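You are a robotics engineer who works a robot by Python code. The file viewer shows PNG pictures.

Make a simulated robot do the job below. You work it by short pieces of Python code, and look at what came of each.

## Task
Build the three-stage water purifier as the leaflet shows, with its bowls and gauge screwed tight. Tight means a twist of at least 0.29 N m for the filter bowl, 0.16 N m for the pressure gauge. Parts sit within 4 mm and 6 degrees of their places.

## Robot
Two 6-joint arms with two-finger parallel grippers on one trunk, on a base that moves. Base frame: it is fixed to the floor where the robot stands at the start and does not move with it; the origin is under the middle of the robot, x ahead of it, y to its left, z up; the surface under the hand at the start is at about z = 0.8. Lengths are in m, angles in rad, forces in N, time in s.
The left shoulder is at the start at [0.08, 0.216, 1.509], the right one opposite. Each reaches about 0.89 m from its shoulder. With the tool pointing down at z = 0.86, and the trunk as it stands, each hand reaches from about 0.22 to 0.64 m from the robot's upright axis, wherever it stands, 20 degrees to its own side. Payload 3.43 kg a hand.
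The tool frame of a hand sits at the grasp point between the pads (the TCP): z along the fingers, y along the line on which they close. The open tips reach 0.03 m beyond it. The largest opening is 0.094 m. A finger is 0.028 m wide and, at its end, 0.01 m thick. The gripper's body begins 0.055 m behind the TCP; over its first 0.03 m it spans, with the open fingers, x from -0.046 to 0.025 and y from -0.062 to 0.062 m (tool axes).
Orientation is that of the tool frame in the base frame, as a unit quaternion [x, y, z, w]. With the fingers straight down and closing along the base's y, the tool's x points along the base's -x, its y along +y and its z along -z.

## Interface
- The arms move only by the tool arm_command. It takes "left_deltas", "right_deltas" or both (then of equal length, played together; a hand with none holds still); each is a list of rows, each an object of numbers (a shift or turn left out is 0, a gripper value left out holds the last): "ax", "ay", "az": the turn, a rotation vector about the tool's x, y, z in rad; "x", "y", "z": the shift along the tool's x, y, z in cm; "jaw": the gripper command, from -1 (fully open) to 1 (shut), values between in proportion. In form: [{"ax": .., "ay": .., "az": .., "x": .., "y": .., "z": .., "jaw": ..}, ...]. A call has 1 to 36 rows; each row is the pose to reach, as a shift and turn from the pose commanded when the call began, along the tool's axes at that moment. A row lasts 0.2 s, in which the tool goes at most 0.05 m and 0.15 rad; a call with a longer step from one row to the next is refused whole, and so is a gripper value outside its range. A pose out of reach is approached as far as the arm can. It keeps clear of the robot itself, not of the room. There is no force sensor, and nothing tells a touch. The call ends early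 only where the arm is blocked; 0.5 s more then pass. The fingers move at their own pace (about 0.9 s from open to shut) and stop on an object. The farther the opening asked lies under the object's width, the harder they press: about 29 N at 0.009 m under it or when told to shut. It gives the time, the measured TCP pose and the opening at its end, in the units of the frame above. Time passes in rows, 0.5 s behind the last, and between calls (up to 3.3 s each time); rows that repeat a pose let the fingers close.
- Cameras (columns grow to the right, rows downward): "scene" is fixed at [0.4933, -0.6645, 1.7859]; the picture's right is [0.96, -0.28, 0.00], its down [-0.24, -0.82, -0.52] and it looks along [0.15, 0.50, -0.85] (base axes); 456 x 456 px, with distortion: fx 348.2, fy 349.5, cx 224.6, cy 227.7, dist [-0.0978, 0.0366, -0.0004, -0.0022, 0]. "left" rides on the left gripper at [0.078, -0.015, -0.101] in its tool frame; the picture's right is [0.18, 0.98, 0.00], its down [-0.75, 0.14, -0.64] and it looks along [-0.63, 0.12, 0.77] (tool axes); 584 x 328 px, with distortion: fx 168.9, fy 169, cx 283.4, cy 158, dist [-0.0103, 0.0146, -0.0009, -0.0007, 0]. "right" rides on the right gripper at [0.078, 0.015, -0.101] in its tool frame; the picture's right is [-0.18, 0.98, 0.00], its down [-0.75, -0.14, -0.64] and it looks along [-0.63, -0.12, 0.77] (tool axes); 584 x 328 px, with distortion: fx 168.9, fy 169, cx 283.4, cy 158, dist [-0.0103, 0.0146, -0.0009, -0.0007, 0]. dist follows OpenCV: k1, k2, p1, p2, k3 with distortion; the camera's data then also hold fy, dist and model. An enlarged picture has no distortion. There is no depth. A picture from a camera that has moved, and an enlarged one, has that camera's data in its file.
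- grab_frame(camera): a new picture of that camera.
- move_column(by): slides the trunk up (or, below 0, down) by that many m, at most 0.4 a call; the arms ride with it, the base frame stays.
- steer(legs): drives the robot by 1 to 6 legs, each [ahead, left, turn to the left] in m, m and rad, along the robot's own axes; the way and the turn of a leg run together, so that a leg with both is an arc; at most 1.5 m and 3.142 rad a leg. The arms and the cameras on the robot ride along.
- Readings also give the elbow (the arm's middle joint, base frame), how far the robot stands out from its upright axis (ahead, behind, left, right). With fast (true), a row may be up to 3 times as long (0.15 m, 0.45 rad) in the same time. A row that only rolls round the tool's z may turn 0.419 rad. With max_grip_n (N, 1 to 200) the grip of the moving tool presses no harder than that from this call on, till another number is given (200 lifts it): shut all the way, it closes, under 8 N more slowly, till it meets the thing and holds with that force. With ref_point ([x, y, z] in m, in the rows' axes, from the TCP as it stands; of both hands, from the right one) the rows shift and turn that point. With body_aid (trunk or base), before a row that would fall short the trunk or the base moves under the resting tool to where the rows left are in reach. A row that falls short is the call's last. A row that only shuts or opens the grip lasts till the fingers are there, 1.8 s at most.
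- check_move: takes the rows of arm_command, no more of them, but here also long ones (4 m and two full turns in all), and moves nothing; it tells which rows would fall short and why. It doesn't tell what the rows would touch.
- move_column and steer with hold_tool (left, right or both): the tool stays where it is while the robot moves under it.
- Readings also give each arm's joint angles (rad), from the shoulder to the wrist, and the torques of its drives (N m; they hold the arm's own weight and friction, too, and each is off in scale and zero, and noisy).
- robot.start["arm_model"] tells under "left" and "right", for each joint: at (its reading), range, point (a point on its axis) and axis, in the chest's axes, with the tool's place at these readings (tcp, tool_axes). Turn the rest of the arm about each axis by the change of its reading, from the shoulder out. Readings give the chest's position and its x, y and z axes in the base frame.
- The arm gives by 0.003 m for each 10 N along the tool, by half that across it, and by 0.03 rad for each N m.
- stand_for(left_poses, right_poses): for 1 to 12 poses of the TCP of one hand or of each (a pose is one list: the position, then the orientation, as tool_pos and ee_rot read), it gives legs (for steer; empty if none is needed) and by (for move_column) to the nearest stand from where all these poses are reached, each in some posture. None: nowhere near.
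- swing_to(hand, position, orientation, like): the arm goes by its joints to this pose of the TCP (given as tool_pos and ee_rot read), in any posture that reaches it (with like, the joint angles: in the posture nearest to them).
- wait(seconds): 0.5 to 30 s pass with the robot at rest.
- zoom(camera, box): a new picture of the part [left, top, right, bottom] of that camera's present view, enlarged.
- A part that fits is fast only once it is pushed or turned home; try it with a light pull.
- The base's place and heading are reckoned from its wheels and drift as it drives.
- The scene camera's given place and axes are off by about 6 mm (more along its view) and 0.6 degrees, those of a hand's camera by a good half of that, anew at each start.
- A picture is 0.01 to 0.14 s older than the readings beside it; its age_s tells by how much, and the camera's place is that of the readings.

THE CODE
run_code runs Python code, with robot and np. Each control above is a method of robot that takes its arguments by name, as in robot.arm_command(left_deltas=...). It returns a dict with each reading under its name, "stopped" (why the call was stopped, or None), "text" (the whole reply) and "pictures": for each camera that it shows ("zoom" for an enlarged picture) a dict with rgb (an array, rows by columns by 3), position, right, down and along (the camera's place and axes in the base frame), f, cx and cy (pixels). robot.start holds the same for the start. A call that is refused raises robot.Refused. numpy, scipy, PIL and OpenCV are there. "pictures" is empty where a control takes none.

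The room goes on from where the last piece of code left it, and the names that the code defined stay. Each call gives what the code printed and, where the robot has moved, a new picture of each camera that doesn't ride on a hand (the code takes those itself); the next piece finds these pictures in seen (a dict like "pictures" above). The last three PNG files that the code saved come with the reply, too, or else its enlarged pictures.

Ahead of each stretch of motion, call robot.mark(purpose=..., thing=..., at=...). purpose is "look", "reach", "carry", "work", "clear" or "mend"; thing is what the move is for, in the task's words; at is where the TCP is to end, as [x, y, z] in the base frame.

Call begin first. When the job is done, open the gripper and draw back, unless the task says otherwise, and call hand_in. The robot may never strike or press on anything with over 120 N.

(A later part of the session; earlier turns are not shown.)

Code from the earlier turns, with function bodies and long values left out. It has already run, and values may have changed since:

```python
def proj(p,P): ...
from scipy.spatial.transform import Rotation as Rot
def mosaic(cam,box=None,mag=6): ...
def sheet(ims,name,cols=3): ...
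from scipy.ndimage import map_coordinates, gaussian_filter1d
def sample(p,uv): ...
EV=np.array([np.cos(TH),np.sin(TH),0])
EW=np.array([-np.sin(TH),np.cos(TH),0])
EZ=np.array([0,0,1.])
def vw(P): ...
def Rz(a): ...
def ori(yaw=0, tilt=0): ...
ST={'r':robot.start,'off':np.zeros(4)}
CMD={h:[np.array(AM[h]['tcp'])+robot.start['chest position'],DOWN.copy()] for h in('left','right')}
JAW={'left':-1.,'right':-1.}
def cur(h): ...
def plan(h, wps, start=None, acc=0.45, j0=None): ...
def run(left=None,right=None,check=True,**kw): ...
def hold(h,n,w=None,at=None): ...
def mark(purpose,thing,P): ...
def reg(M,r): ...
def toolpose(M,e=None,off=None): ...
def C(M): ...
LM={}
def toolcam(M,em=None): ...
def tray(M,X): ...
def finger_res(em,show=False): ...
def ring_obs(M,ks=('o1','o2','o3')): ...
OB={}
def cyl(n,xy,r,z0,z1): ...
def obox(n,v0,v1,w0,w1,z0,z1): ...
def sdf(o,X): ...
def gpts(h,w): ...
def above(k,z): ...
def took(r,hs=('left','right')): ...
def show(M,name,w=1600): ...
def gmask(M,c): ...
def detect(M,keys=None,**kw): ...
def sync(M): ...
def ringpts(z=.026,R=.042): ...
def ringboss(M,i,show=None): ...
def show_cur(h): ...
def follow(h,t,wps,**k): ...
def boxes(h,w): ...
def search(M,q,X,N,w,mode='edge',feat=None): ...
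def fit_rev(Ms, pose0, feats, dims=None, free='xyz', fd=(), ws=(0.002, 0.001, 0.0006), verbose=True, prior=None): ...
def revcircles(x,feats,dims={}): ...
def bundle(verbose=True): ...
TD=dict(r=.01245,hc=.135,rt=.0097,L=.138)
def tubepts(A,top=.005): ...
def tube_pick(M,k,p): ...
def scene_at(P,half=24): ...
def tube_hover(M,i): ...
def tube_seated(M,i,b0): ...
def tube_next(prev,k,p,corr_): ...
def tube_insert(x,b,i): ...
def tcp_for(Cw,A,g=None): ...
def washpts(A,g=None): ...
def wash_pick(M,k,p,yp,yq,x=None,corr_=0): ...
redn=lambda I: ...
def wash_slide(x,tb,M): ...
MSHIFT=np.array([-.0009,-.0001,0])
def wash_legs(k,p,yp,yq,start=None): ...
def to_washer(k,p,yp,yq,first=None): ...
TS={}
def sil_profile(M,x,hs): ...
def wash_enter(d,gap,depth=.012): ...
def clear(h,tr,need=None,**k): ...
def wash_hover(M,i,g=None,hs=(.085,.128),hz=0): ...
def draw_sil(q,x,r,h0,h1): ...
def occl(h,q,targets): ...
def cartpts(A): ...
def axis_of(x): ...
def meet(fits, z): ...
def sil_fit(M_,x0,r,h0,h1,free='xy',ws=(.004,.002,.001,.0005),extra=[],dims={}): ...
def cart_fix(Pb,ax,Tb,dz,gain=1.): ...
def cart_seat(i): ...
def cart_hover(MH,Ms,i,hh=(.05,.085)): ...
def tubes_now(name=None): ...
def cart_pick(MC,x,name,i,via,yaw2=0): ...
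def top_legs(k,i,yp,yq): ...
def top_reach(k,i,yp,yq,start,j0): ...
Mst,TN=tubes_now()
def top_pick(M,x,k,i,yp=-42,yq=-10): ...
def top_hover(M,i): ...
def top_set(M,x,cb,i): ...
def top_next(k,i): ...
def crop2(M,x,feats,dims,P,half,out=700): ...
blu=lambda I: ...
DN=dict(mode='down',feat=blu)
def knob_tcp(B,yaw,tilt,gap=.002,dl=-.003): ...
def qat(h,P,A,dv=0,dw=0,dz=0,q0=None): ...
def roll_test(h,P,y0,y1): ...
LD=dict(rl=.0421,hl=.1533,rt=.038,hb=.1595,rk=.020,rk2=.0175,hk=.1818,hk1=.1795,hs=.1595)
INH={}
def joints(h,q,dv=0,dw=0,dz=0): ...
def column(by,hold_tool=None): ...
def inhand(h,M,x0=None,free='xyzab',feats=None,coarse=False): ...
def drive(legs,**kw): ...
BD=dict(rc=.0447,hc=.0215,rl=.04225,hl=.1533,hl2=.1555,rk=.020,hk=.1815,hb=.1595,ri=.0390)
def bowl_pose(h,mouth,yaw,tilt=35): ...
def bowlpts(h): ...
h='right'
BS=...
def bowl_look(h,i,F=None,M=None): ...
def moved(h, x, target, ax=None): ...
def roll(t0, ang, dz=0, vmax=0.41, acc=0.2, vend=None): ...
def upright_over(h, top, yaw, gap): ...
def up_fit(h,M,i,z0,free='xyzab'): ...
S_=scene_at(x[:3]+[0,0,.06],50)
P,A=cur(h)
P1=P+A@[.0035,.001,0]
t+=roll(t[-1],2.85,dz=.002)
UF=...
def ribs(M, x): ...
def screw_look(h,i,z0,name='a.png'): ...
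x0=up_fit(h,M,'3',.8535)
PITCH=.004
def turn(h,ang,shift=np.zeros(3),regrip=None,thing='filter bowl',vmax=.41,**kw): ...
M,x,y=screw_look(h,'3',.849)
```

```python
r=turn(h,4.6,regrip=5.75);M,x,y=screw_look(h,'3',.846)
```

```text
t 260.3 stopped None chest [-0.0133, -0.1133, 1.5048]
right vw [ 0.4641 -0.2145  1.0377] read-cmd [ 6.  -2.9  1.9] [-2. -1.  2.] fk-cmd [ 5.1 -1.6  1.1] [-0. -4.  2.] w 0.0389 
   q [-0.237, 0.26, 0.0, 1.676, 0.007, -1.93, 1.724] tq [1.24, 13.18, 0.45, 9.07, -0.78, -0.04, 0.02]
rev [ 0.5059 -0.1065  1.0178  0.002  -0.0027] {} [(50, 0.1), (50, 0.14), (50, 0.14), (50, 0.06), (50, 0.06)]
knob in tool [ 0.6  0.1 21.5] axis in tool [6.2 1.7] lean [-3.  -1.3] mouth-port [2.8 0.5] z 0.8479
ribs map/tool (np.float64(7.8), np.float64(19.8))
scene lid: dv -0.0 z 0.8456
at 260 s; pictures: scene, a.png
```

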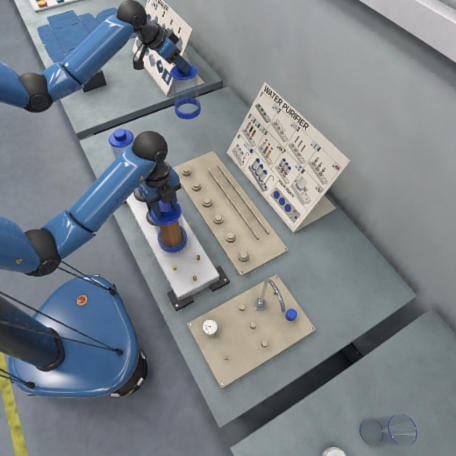

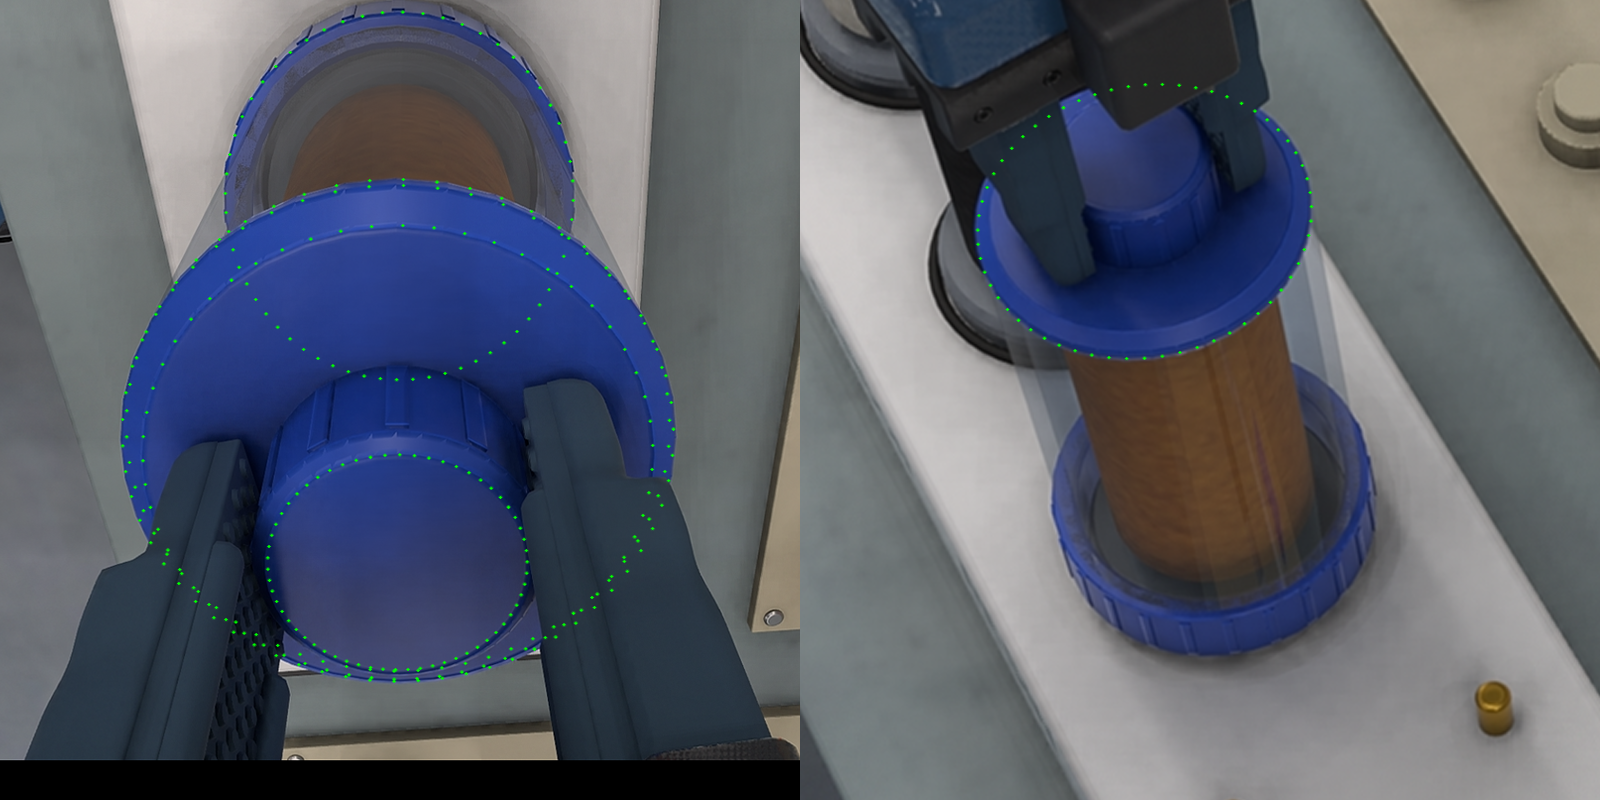

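```python
r=turn(h,1.17,shift=.0007*EW,vmax=.25);M,x,y=screw_look(h,'3',.845)
```

```text
t 261.8 stopped None chest [-0.0131, -0.1137, 1.5052]
right vw [ 0.4641 -0.2138  1.037 ] read-cmd [ 7.6 -2.6  0.5] [-3. -3. -2.] fk-cmd [ 5.9 -3.3  0.9] [-5. -2. -3.] w 0.0389 
   q [-0.237, 0.262, 0.0, 1.669, 0.003, -1.93, 2.897] tq [-0.17, 13.57, 0.39, 8.9, 0.02, 0.04, -0.02]
rev [ 0.5071 -0.1074  1.0169 -0.0017  0.0005] {} [(50, 0.11), (50, 0.12), (47, 0.22), (50, 0.04), (50, 0.04)]
knob in tool [ 0.7  0.2 21.2] axis in tool [ 3.  -3.3] lean [0.9 1.5] mouth-port [ 3.  -1.1] z 0.8469
ribs map/tool (np.float64(22.2), np.float64(11.6))
scene lid: dv -0.0 z 0.8449
at 262 s; pictures: scene, a.png
```

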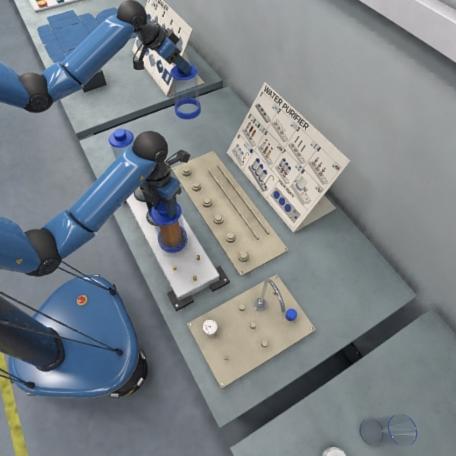

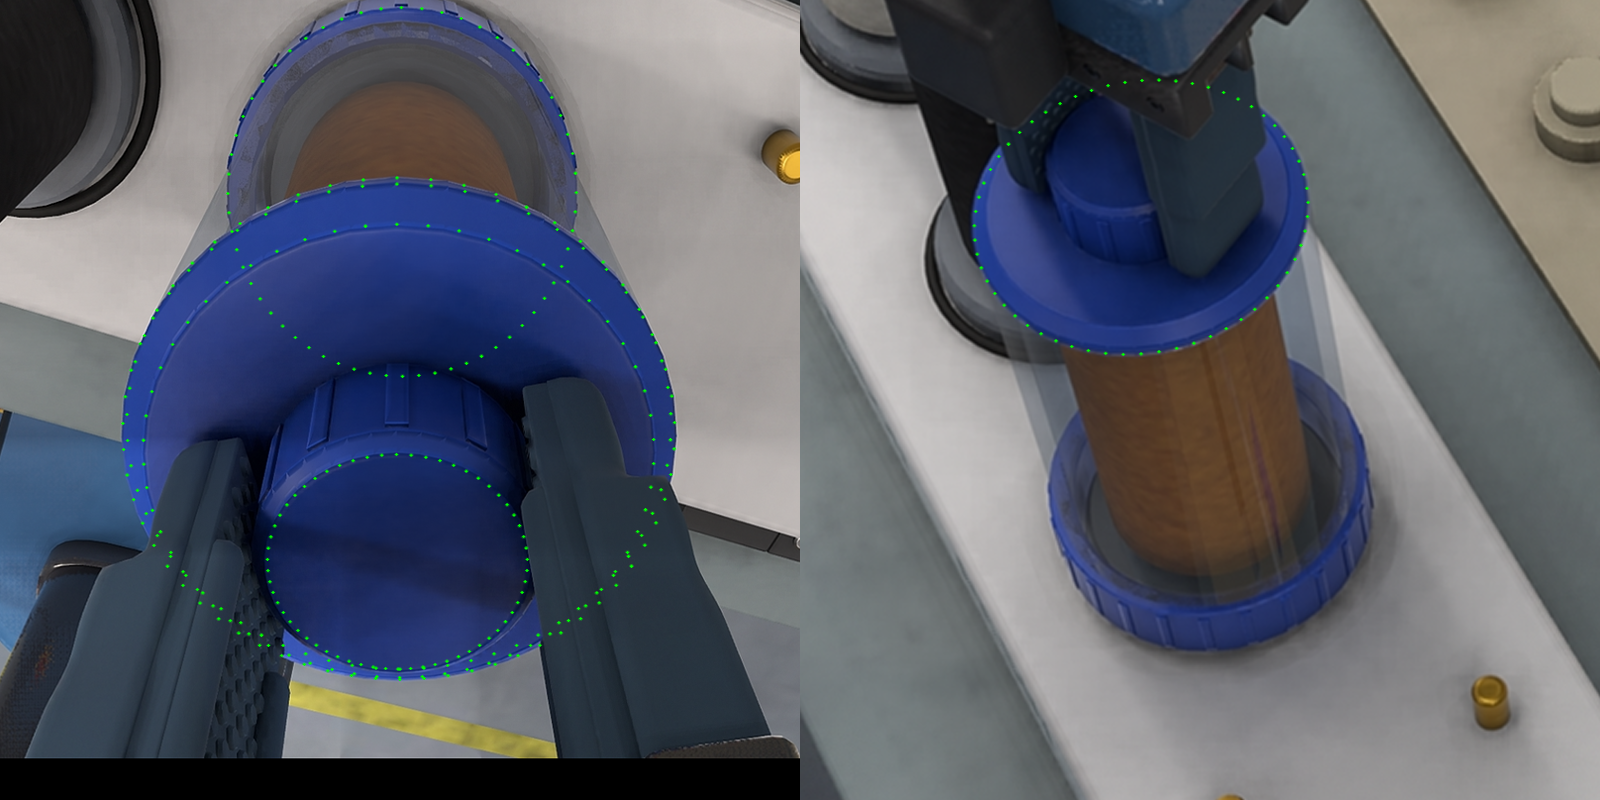

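```python
def turn(h,ang,shift=np.zeros(3),regrip=None,thing='filter bowl',vmax=.41,pitch=None,**kw):
    P,A=cur(h);t=[];t0=(P+shift,A,JAW[h])
    if regrip:
        t=hold(h,1,w=.052);t+=[(p+shift,a,j) for p,a,j in roll(t[-1],-regrip)];t+=hold(h,1,w=0,at=t[-1]);t0=t[-1]
    t+=roll(t0,ang,dz=(PITCH if pitch is None else pitch)*ang/2/np.pi,vmax=vmax);mark('work',thing,t[-1][0]);return run(**{h:t},**kw)
r=turn(h,1.5,regrip=5.75,vmax=.25,shift=np.array([0,0,.0007]));M,x,y=screw_look(h,'3',.844)
```

```text
t 268.8 stopped None chest [-0.0133, -0.1139, 1.5053]
right vw [ 0.4641 -0.2138  1.0367] read-cmd [ 7.3 -2.6  1. ] [-3. -0. 14.] fk-cmd [ 6.  -1.6  1.6] [-3. -1. 14.] w 0.0396 
   q [-0.239, 0.264, 0.0, 1.667, 0.005, -1.93, -1.367] tq [-1.01, 12.97, 0.39, 8.06, 0.14, 0.25, 0.46]
rev [ 0.5066 -0.1077  1.017   0.0009  0.0014] {} [(50, 0.16), (50, 0.05), (50, 0.11), (50, 0.03), (50, 0.06)]
knob in tool [ 1.4  0.3 21.3] axis in tool [-3.4 -1.2] lean [ 1.2 -1.2] mouth-port [ 2.5 -0.8] z 0.847
ribs map/tool (np.float64(20.8), np.float64(5.7))
scene lid: dv -0.1 z 0.8445
at 269 s; pictures: scene, a.png
```

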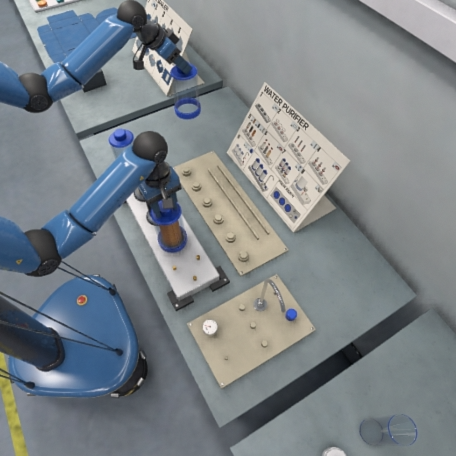

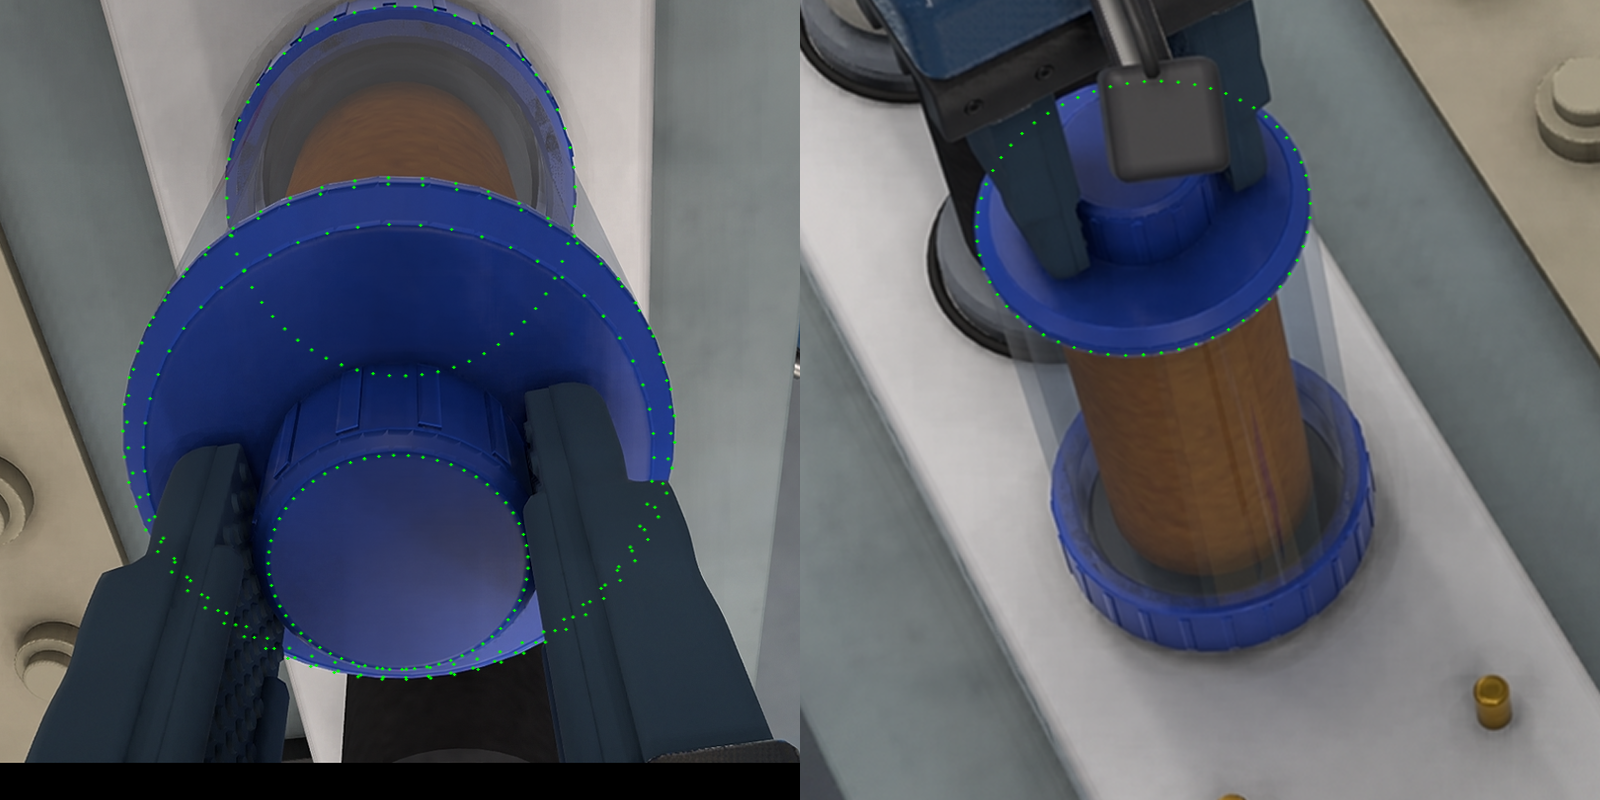

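```python
def bowl_ob(i,z=.8445):
    cyl('bowl'+i,TS[i],.0425,z,z+.16);cyl('collar'+i,TS[i],.0455,z,z+.022);cyl('knob'+i,TS[i],.021,z+.16,z+.182)
bowl_ob('3');print(boxes('right',.052))
BG=LM['bg']['c'][:3]+np.r_[MSHIFT[:2],0] if 'MSHIFT' in globals() else None;print(BG,vw(BG),MSHIFT,LM['gauge'],OB['gauge'],OB['bg'])
def dmin(h,P,A,w,skip=()):
    g,lab=gpts(h,w/2*2 if False else w/2);X=g@A.T+P;return min((sdf(o,X).min(),n,lab[sdf(o,X).argmin()]) for n,o in OB.items() if n not in skip)
```

```text
[(array([0.    , 0.031 , 0.0175]), array([0.014 , 0.005 , 0.0125]), array([[1., 0., 0.],
       [0., 1., 0.],
       [0., 0., 1.]])), (array([ 0.    ,  0.0335, -0.0175]), array([0.014 , 0.0075, 0.0225]), array([[1., 0., 0.],
       [0., 1., 0.],
       [0., 0., 1.]])), (array([ 0.    ,  0.0335, -0.0475]), array([0.017 , 0.0075, 0.0075]), array([[1., 0., 0.],
       [0., 1., 0.],
       [0., 0., 1.]])), (array([ 0.    , -0.031 ,  0.0175]), array([0.014 , 0.005 , 0.0125]), array([[1., 0., 0.],
       [0., 1., 0.],
       [0., 0., 1.]])), (array([ 0.    , -0.0335, -0.0175]), array([0.014 , 0.0075, 0.0225]), array([[1., 0., 0.],
       [0., 1., 0.],
       [0., 0., 1.]])), (array([ 0.    , -0.0335, -0.0475]), array([0.017 , 0.0075, 0.0075]), array([[1., 0., 0.],
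       [0., 1., 0.],
       [0., 0., 1.]])), (array([ 0.    ,  0.    , -0.0625]), array([0.025 , 0.049 , 0.0075]), array([[1., 0., 0.],
       [0., 1., 0.],
       [0., 0., 1.]])), (array([ 0.   ,  0.   , -0.085]), array([0.025, 0.049, 0.015]), array([[1., 0., 0.],
       [0., 1., 0.],
       [0., 0., 1.]])), (array([-0.0355,  0.    , -0.088 ]), array([0.0105, 0.022 , 0.02  ]), array([[1., 0., 0.],
       [0., 1., 0.],
       [0., 0., 1.]])), (array([ 0.085 ,  0.0163, -0.1094]), array([0.014, 0.014, 0.012]), array([[-0.1832, -0.7526, -0.6325],
       [ 0.9831, -0.1408, -0.1172],
       [-0.0008, -0.6433,  0.7656]]))]
[ 0.4872 -0.2031  0.851 ] [ 0.4291 -0.3074  0.851 ] [-0.0009 -0.0001  0.    ] {'c': array([ 0.5407, -0.4018,  0.843 ,  0.0193]), 'kind': 'gauge'} ('c', array([ 0.5411, -0.4018]), 0.021, 0.81, 0.846) ('c', array([ 0.4884, -0.2032]), 0.005, 0.83, 0.859)
at 269 s; pictures: none, as the robot has not moved
```

```python
def dmin(h,P,A,w,skip=()):
    g,lab=gpts(h,w);X=g@A.T+P;return min((sdf(o,X).min(),n,lab[sdf(o,X).argmin()]) for n,o in OB.items() if n not in skip)
GG=np.array([.005,0,.02])
for dz in(0,-.1):
  for tilt in(25,30,35,40,50):
    row=[];q=np.array([0,.2,0,1.5,0,-1,0.])
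    for yaw in range(-30,211,15):
        A=ori(yaw,tilt);P=above(BG,.868)-A@GG;q_,e=qat('right',P,A,dz=dz,q0=q);q=q_ if e<.001 else q;d=dmin('right',P,A,.052,skip=['bg','manifold','table','bc','bf'])
        row.append(f"{yaw}:{d[0]*1e3:.0f}"+('X' if e>.0005 else f"({q_[3]:.1f},{q_[4]:.1f},{q_[5]:.1f},{q_[6]:.1f})" if yaw%45==0 else ''))
    print(dz,tilt,' '.join(row))
```

```text
0 25 -30:5 -15:8 0:10(1.6,-0.0,-1.0,0.1) 15:10 30:15 45:23(1.5,0.4,-1.2,-1.0) 60:31 75:31 90:23(1.3,0.4,-1.5,-1.8) 105:14 120:10 135:10(1.0,0.3,-1.7,-2.5) 150:8 165:5 180:-2X 195:-15X 210:-30X
0 30 -30:5 -15:11 0:10(1.6,-0.0,-0.9,0.1) 15:10 30:15 45:23(1.5,0.5,-1.2,-1.1) 60:31 75:31 90:23(1.3,0.5,-1.5,-1.9) 105:14 120:10 135:10(0.9,0.3,-1.7,-2.5) 150:11 165:5 180:-2X 195:-15X 210:-33X
0 35 -30:5 -15:12 0:10(1.6,-0.0,-0.8,0.1) 15:11 30:15 45:24(1.5,0.6,-1.1,-1.2) 60:31 75:31 90:23(1.2,0.6,-1.6,-1.9) 105:15 120:10 135:11(0.8,0.4,-1.7,-2.5) 150:12 165:5 180:-2X 195:-15X 210:-33X
0 40 -30:7 -15:12 0:11(1.6,-0.1,-0.7,0.1) 15:12 30:16 45:24(1.5,0.7,-1.1,-1.3) 60:32 75:32 90:24(1.1,0.7,-1.6,-2.0) 105:16 120:12 135:12(0.5,0.4,-1.7,-2.6) 150:12X 165:6X 180:-2X 195:-15X 210:-33X
0 50 -30:10 -15:13 0:12(1.6,-0.1,-0.4,0.2) 15:14 30:19 45:26(1.4,0.9,-1.1,-1.5) 60:34 75:34 90:26(0.9,0.8,-1.6,-2.1) 105:18 120:14X 135:12X 150:13X 165:10X 180:-2X 195:-15X 210:-33X
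-0.1 25 -30:5 -15:8 0:10(1.9,-0.0,-1.3,0.1) 15:10 30:15 45:23(1.9,0.3,-1.5,-0.9) 60:31 75:31 90:23(1.7,0.4,-1.8,-1.7) 105:14 120:10 135:10X 150:8X 165:5X 180:-2X 195:-15X 210:-30X
-0.1 30 -30:5 -15:11 0:10(2.0,-0.0,-1.2,0.1) 15:10 30:15 45:23(1.9,0.4,-1.5,-1.0) 60:31 75:31 90:23(1.6,0.5,-1.8,-1.7) 105:14 120:10 135:10X 150:11X 165:5X 180:-2X 195:-15X 210:-33X
-0.1 35 -30:5 -15:12 0:10(2.0,-0.0,-1.1,0.1) 15:11 30:15 45:24(1.9,0.5,-1.4,-1.0) 60:31 75:31 90:23(1.6,0.6,-1.8,-1.7) 105:15 120:10X 135:11X 150:12X 165:5X 180:-2X 195:-15X 210:-33X
-0.1 40 -30:7 -15:12 0:11(2.0,-0.0,-1.0,0.1) 15:12 30:16 45:24(1.8,0.6,-1.4,-1.1) 60:32 75:32 90:24(1.5,0.7,-1.8,-1.8) 105:16 120:12X 135:12X 150:12X 165:6X 180:-2X 195:-15X 210:-33X
-0.1 50 -30:10 -15:13 0:12(1.9,-0.1,-0.7,0.1) 15:14 30:19 45:26(1.8,0.8,-1.3,-1.3) 60:34 75:34 90:26(1.4,0.8,-1.9,-1.8) 105:18 120:14X 135:12X 150:13X 165:10X 180:-2X 195:-15X 210:-33X
at 269 s; pictures: none, as the robot has not moved
```

```python
CMD['left'][0]=CMD['left'][0]+[.0101,.0012,.002];CMD['right'][0]=CMD['right'][0]+[.0057,-.003,.0012]
P,A=cur('right');AG=ori(75,30);HG=above('gauge',.836)-AG@GG-.055*AG[:,2]
tr=hold('right',1,w=.056);tr+=follow('right',tr,[dict(P=P+[0,0,.032],A=ori(90,4),v=.1,b=.01),dict(P=P+[0,0,.036]-.10*EW,A=ori(85,25),v=.2,b=.04),dict(P=above(HG,.98)-.0*EW,A=AG,b=.05),dict(P=HG,v=.15)])
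qs=clear('right',tr[1:],need=0);print(qs[:4,5],occl('right',qs[-1],[TS[i][:3] for i in'12']))
h='left';H,AL=bowl_pose(h,above(TS['2'],1.008),-27);P,A0=cur(h)
tl=hold(h,2)+plan(h,[dict(P=above(P*.6+H*.4,H[2]+.016),A=ori(-10,35),v=.18,b=.06),dict(P=above(H,H[2]+.016),A=AL,v=.18,b=.02),dict(P=H,v=.08)],acc=.3)
clear(h,tl,held=bowlpts(h));print(len(tl),len(tr))
```

```text
right 16 rows; ik err 0.0000 q4min 0.91 q6max 2.01 q7 -2.09 -1.34 ['knob3:6mm finger@0', 'bowl3:12mm finger@0', 'tube3:28mm finger@0', 'gauge:32mm finger@15']
[-1.9519 -1.9963 -2.007  -1.9999] [0.19 0.16]
left 17 rows; ik err 0.0000 q4min 1.37 q6max 1.84 q7 -0.06 0.0 ['bowl3:23mm held@16', 'cart2:27mm held@16', 'tube2:30mm held@16', 'tube1:36mm held@11']
17 17
at 269 s; pictures: none, as the robot has not moved
```

```python
P,A=cur('right');lean=lambda d:Rot.from_rotvec(-EW*np.radians(d)).as_matrix()
tr=hold('right',1,w=.056);tr+=follow('right',tr,[dict(P=P+[0,0,.032]-.003*EV,A=lean(7)@ori(90,2),v=.1,b=.01),dict(P=P+[0,0,.034]-.10*EW,A=lean(6)@ori(82,25),v=.2,b=.04),dict(P=above(HG,.98),A=AG,b=.05),dict(P=HG,v=.15)])
qs=clear('right',tr[1:],need=3);print(qs[:6,5])
mark('carry','filter bowl',H);r=run(left=tl,right=tr)
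MG=reg(mosaic('right',[120,0,460,200]),r);show(MG,'b.png',1500)
Mf=reg(mosaic('left',[60,0,520,110]),r);detect(Mf,['b1fl','b1fr','b2nl','b2nr','b2fl','b2fr','w1','w2','w3','w4','w5','w6'],rng=.006,show='c.png')
```

```text
right 17 rows; ik err 0.0000 q4min 0.91 q6max 1.93 q7 -2.09 -1.34 ['knob3:5mm finger@1', 'bowl3:9mm finger@0', 'tube3:26mm finger@0', 'cart3:31mm finger@0']
[-1.9291 -1.9265 -1.9206 -1.9105 -1.8975 -1.8907]
t 273.9 stopped None chest [-0.0131, -0.1137, 1.5053]
left vw [ 0.4603 -0.104   1.2007] read-cmd [ 1.4 -1.4 -2.2] [-3. -2.  0.] fk-cmd [ 0.6 -0.1  0. ] [-3. -2. -1.] w 0.0387 
   q [-0.466, 0.206, 0.0, 2.194, 0.012, -1.785, 0.003] tq [0.46, 16.25, -0.04, 5.88, 0.08, 0.79, -0.06]
right vw [ 0.428  -0.545   0.9035] read-cmd [ 3.4 -0.7  2.4] [-7.  6.  3.] fk-cmd [3.  0.6 3.3] [-6.  4.  1.] w 0.0564 
   q [0.723, 0.428, 0.0, 0.918, 0.457, -1.595, -2.079] tq [-1.44, 14.83, 0.46, 7.56, 0.6, -0.23, -0.09]
left shift [ 4.  -1.5] ['b1fl', 'b2fl', 'w1', 'w2', 'w5', 'w6']
at 274 s; pictures: scene, b.png, c.png
```

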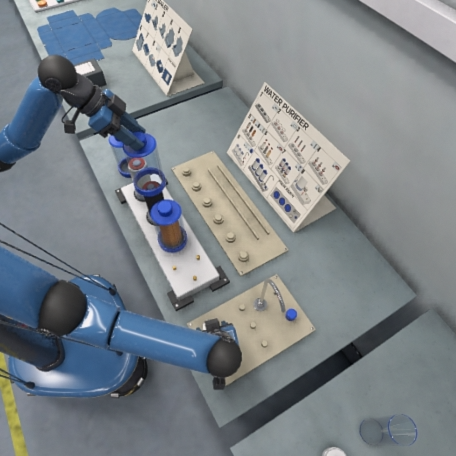

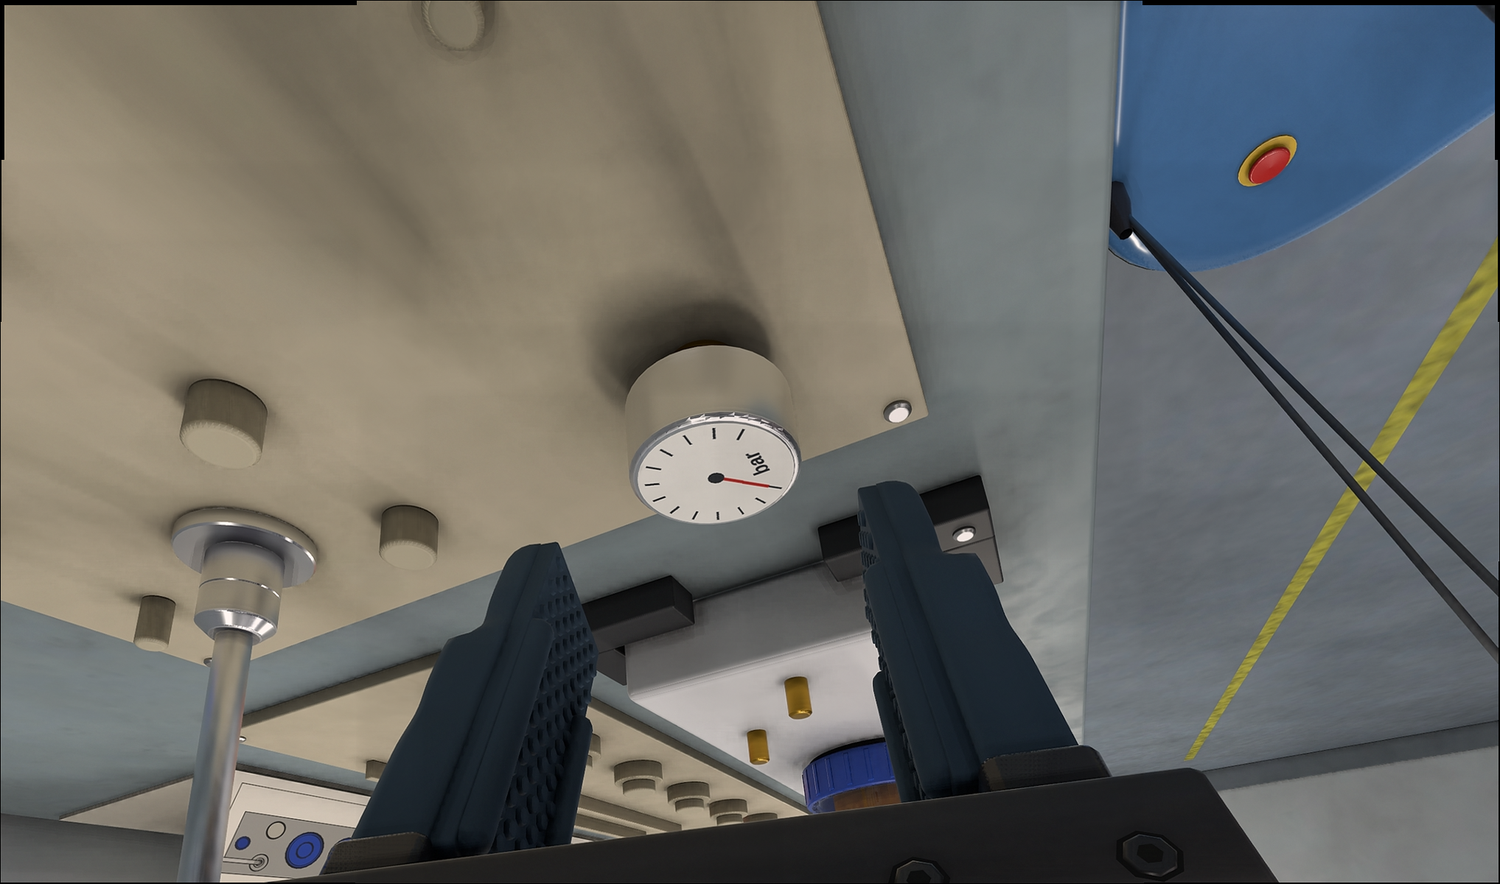

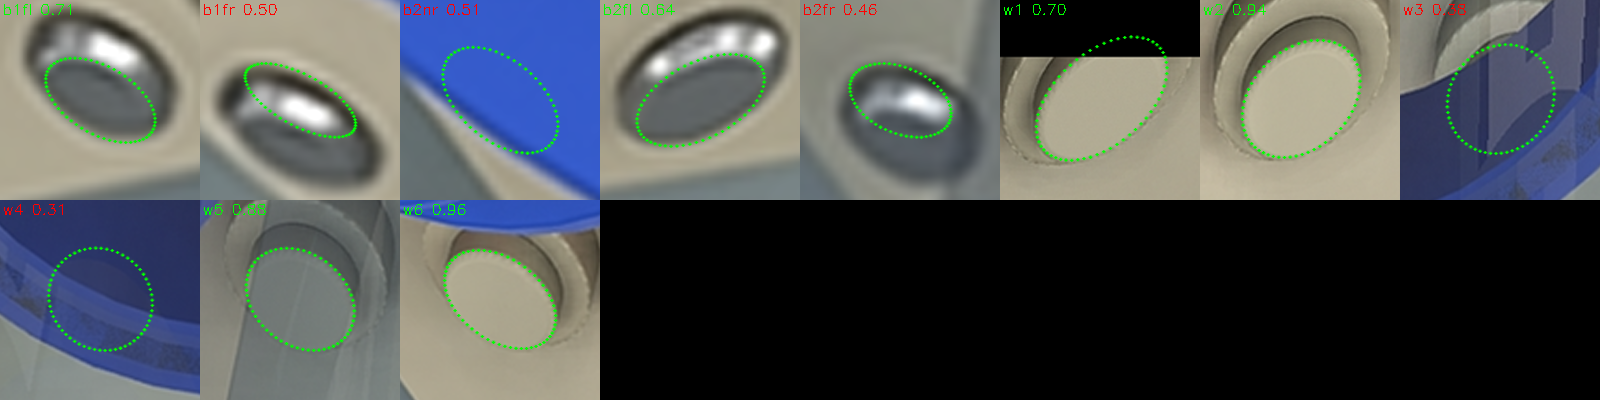

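```python
detect(MG,['b1nl','knr'],rng=.006);bundle()
h='left';M=reg(mosaic(h,[170,0,400,200]),ST['r']);M['e']=Mf['e'];M,S_,x,y=bowl_look(h,'2',M=M)
```

```text
right shift [ 2.25 -0.25] ['b1nl']
scene [ 7.6  4.1 -4.3  6.6  5.3  4.9] +- [1.8 1.6 1.4 1.1 1.5 1.8]
left [-1.4  3.1  0.1 -0.9  2.2  2.8] +- [0.5 0.3 0.7 1.4 1.7 1.3]
right [-0.6  0.4 -0.8  1.5  0.6  4.8] +- [0.4 0.3 0.7 1.3 1.4 1.3]
stand 0 [-0.3  0.4 -0.3  0.1  0.5  0.1]
stand 1 [-2.5  1.7 -0.  -0.2 -0.3 -3.4]
stand 2 [-0.9  1.1  0.4  0.2  0.3 -5. ]
rms [0.36, 0.39, 0.2, 0.45, 0.38, 0.41, 0.44, 0.15, 0.17, 0.05, 0.42, 0.32, 0.51, 0.16, 0.33]
[[ 1.4 -1.   0.1  1.  -0.9 -2.3]
 [ 0.7 -0.1  1.1  1.4 -0.3 -0.6]
 [-0.6  0.3  0.5  0.4  0.5  0.2]
 [-0.1 -0.2 -1.1  0.4  2.2  1.4]]
rev [ 0.4793 -0.0014  1.1762 -0.0041  0.0021] {} [(50, 0.07), (50, 0.1), (45, 0.04), (50, 0.01), (50, 0.03), (49, 0.03)]
left knob in tool [ 6.5 -0.2 23.4] mouth in tool [104.3   0.8 162.4] lean v,w mrad [3.  3.5] mouth [ 0.4662 -0.1097  1.0062]
rev [ 0.4803 -0.0034  1.0062 -0.0041  0.0021] {} [(50, 0.29), (50, 0.19), (50, 0.07)]
HAND mouth - port [-0.9 -1.8] SCENE mouth - port [ 0.1 -3.5] z 1.0062
at 274 s; pictures: a.png
```

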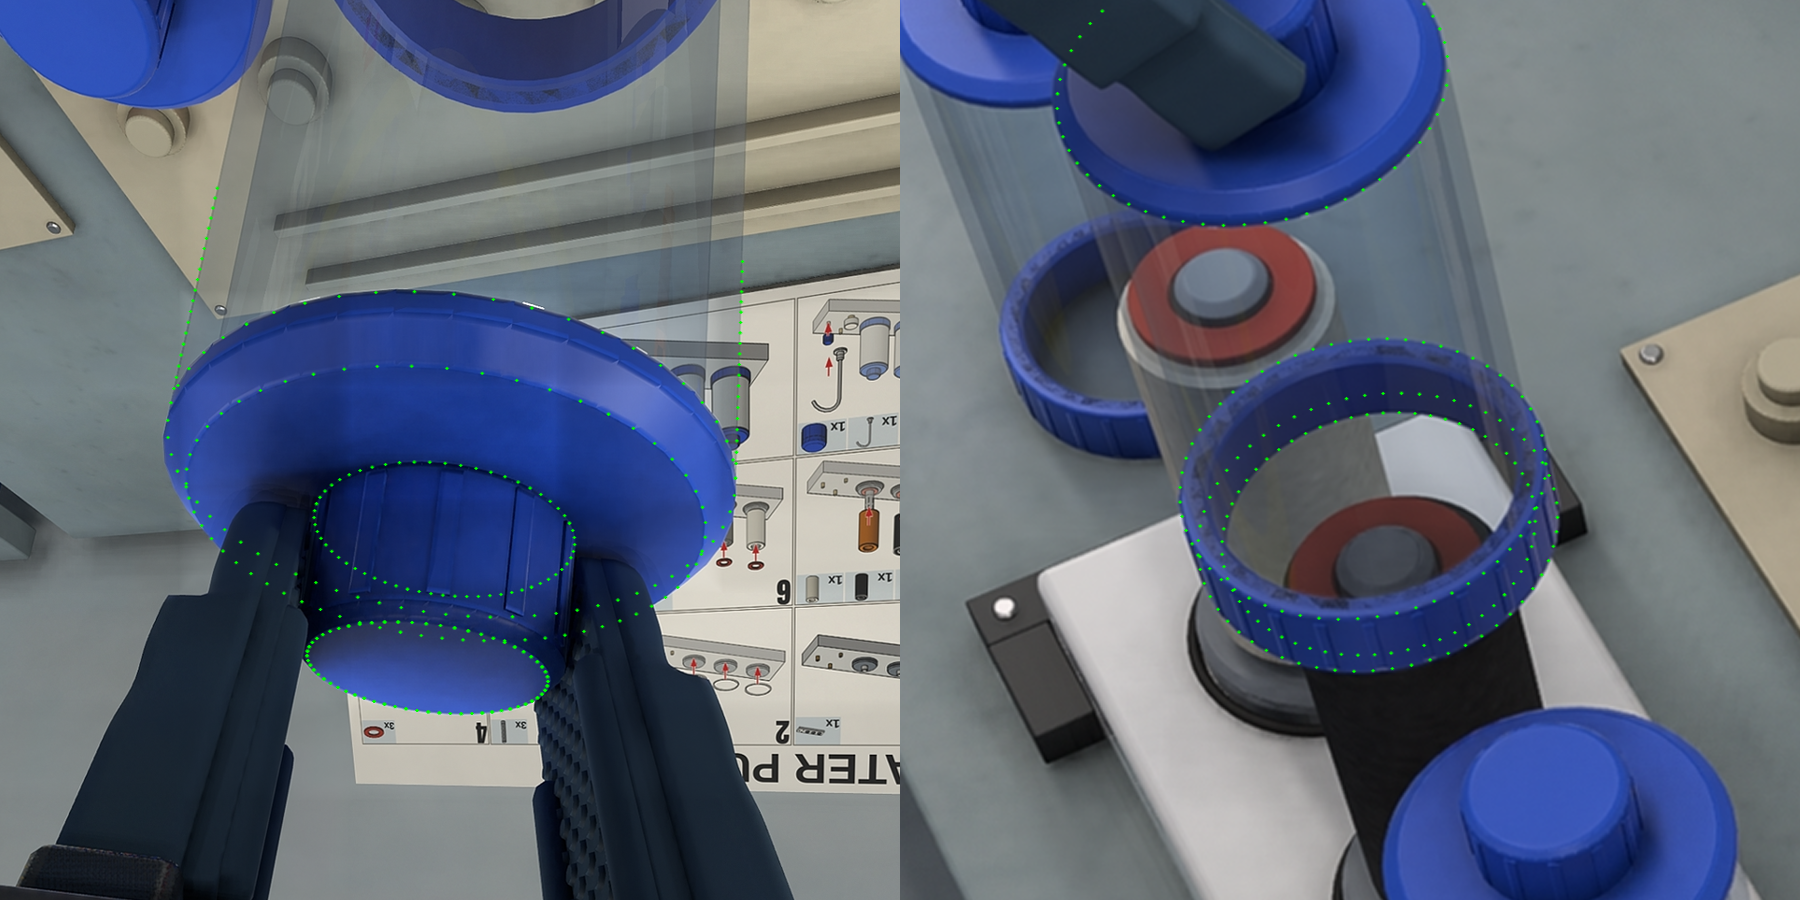

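```python
for i in'1':
    tb,_=fit_rev([S_],TS[i],[('arc','rt','L',(-180,180))],TD,'xy',ws=(.002,.001,.0005));print(i,vw(tb[:3]-TS[i][:3])*1e3,vw(TN[i][:3]-TS[i][:3])*1e3)
xm=(x+y)/2;ax=axis_of(x)
P1,A1=moved(h,xm,above(TS['2'],1.002),ax);P2,_=moved(h,xm,above(TS['2'],.867),ax)
t=plan(h,[dict(P=P1,A=A1,v=.04,b=.004),dict(P=P2,v=.09)],acc=.25);clear(h,t,held=bowlpts(h))
mark('carry','filter bowl',P2);r=run(left=t)
M,S_,x,y=bowl_look(h,'2',F=[BS[3]])
```

```text
rev [0.4549 0.1068 0.8549 0.     0.    ] {} [(50, 0.04)]
1 [ 0.1231 -0.0578  0.    ] [-0.0063 -0.1197  0.    ]
left 10 rows; ik err 0.0000 q4min 1.94 q6max 1.78 q7 -0.01 -0.0 ['cart2:8mm held@2', 'boss2:14mm held@9', 'collar3:22mm held@9', 'tube2:23mm held@1']
t 276.1 stopped None chest [-0.0131, -0.1137, 1.5053]
left vw [ 0.4592 -0.102   1.0612] read-cmd [ 2.8 -0.3 -2.2] [-7.  0.  0.] fk-cmd [ 0.7  0.7 -1. ] [-6.  2. -1.] w 0.0387 
   q [-0.459, 0.016, 0.0, 1.936, 0.016, -1.339, -0.009] tq [0.3, 13.57, 0.24, 7.38, 0.04, 0.78, -0.05]
rev [ 0.4788  0.0015  1.0371 -0.0036  0.0018] {} [(50, 0.06), (50, 0.09), (48, 0.05), (50, 0.01), (50, 0.03), (50, 0.03)]
left knob in tool [ 6.4 -0.2 23.4] mouth in tool [104.3   0.8 162.4] lean v,w mrad [2.6 3.1] mouth [ 0.4665 -0.1067  0.8671]
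rev [ 0.4789 -0.0004  0.8671 -0.0036  0.0018] {} [(50, 0.09)]
HAND mouth - port [-0.6  1.1] SCENE mouth - port [-0.5 -0.2] z 0.8671
at 276 s; pictures: scene, a.png
```

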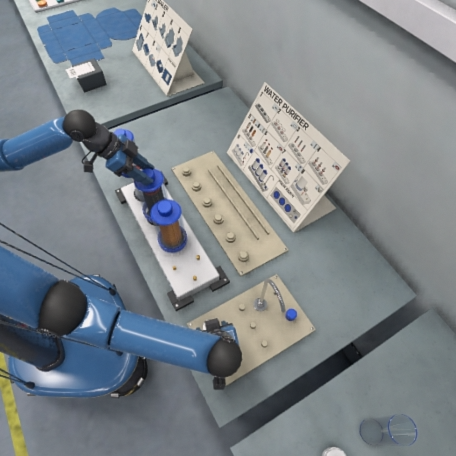

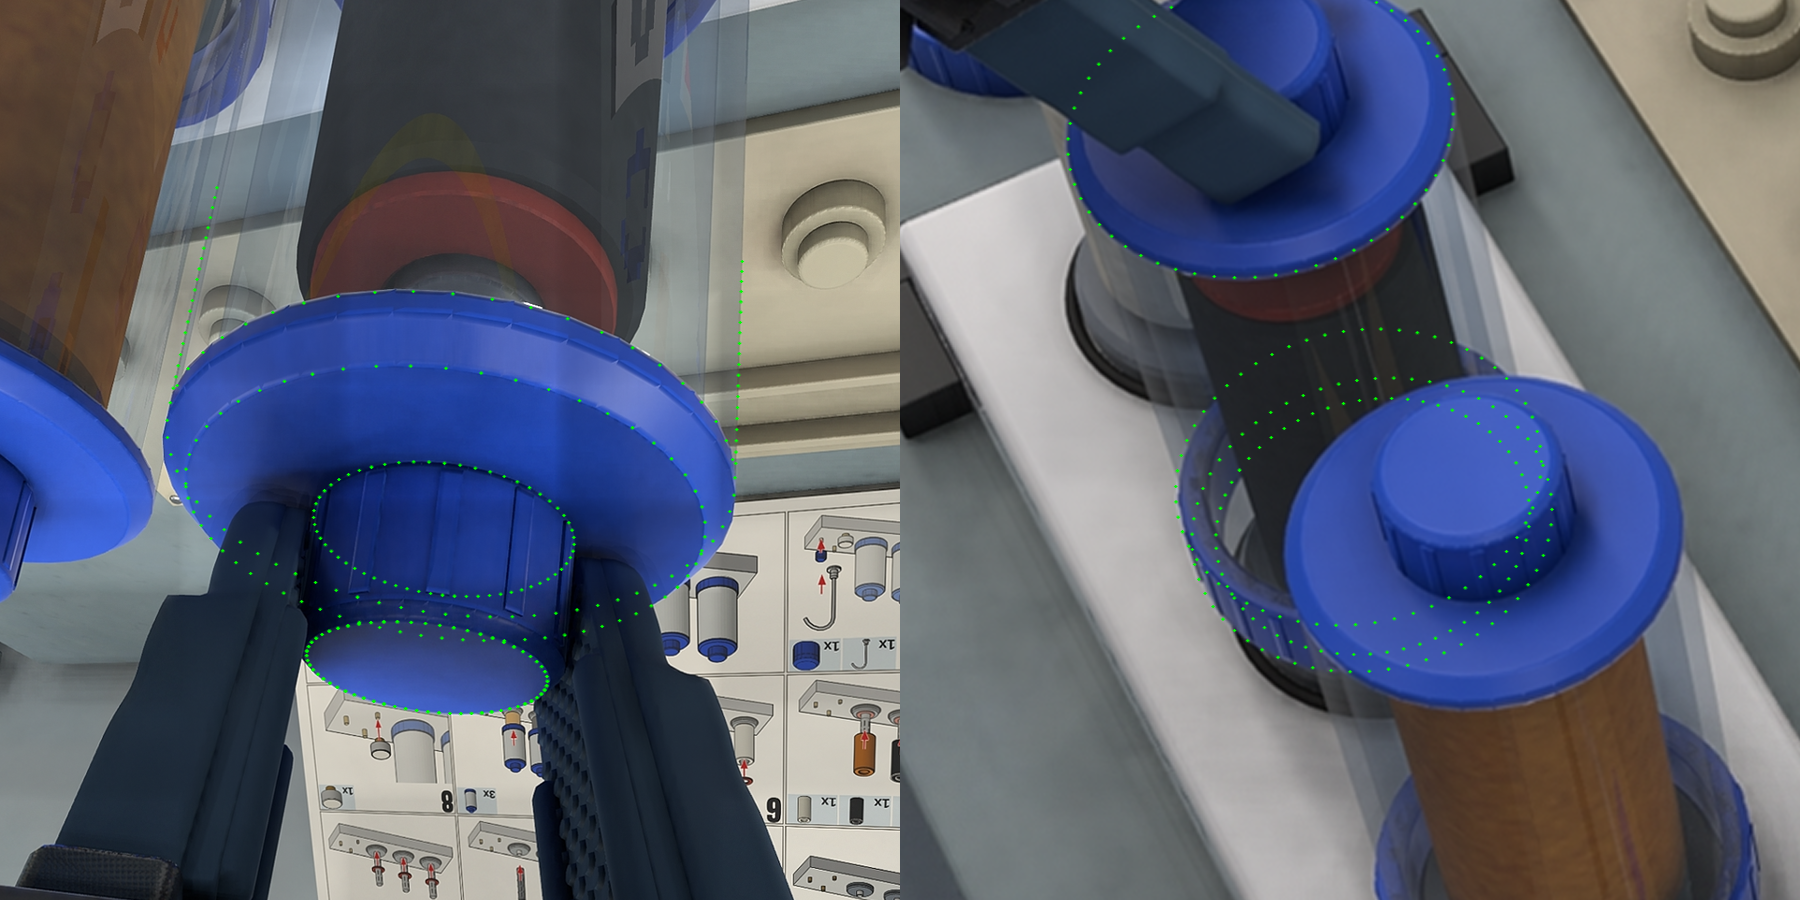

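```python
def swing_about(t0,centre,ang,pitch=.004,vmax=.14):
    # clockwise turn (ang>0) about the upright line through centre
    P,A,j=t0;L=abs(ang);n=1
    while True:
        i=np.arange(n);st=np.minimum(np.minimum((i+1)*.07,(n-i)*.07),vmax)
        if st.sum()>=L: break
        n+=1
    c=np.r_[centre[:2],0];return [(c+Rz(-u)@(P-c)-[0,0,pitch*u/2/np.pi],Rz(-u)@A,j) for u in np.sign(ang)*np.cumsum(st*L/st.sum())]
def bowl_seat(h,i,M,x,y,ang=1.0):
    xm=(x+y)/2;ax=(axis_of(x)+EZ)/2
    P1,A1=moved(h,xm,above(TS[i],.862),ax);P2,_=moved(h,xm,above(TS[i],.8515),ax)
    t=plan(h,[dict(P=P1,A=A1,v=.03,b=.002),dict(P=P2,v=.018)],acc=.25);c=P2+A1@(INH[h][0]+INH[h][1]*.17)
    t2=swing_about(t[-1],c,ang);clear(h,t2,skip=['cart'+i,'tube'+i])
    mark('carry','filter bowl',P2);r=run(**{h:t})
    M,S_,x,y=bowl_look(h,i,F=[BS[3]]);return t2,x,y
t2,x,y=bowl_seat(h,'2',M,x,y)
```

```text
left 9 rows; ik err 0.0000 q4min 1.66 q6max 1.63 q7 -1.15 -0.09 ['bowl3:51mm finger@5', 'knob3:67mm finger@5', 'cart3:75mm finger@5', 'cart1:75mm finger@0']
t 277.3 stopped None chest [-0.0132, -0.1135, 1.5053]
left vw [ 0.4595 -0.1027  1.0455] read-cmd [ 0.1 -0.4 -0. ] [-4. -2. -2.] fk-cmd [ 0.4 -0.   1. ] [-3. -2. -1.] w 0.039 
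   q [-0.466, 0.007, 0.0, 1.901, 0.007, -1.292, -0.005] tq [0.32, 11.14, 0.1, 6.04, 0.1, 0.86, -0.12]
rev [ 0.4792  0.0001  1.0235  0.0011 -0.0026] {} [(50, 0.05), (50, 0.08), (46, 0.05), (50, 0.01), (50, 0.03), (50, 0.04)]
left knob in tool [ 6.4 -0.2 23.4] mouth in tool [104.3   0.8 162.4] lean v,w mrad [-2.8 -0.5] mouth [ 0.4674 -0.1075  0.8535]
rev [ 0.4807 -0.0011  0.8535  0.0011 -0.0026] {} [(50, 0.05)]
HAND mouth - port [0.3 0.3] SCENE mouth - port [ 1.  -1.3] z 0.8535
at 277 s; pictures: scene, a.png
```

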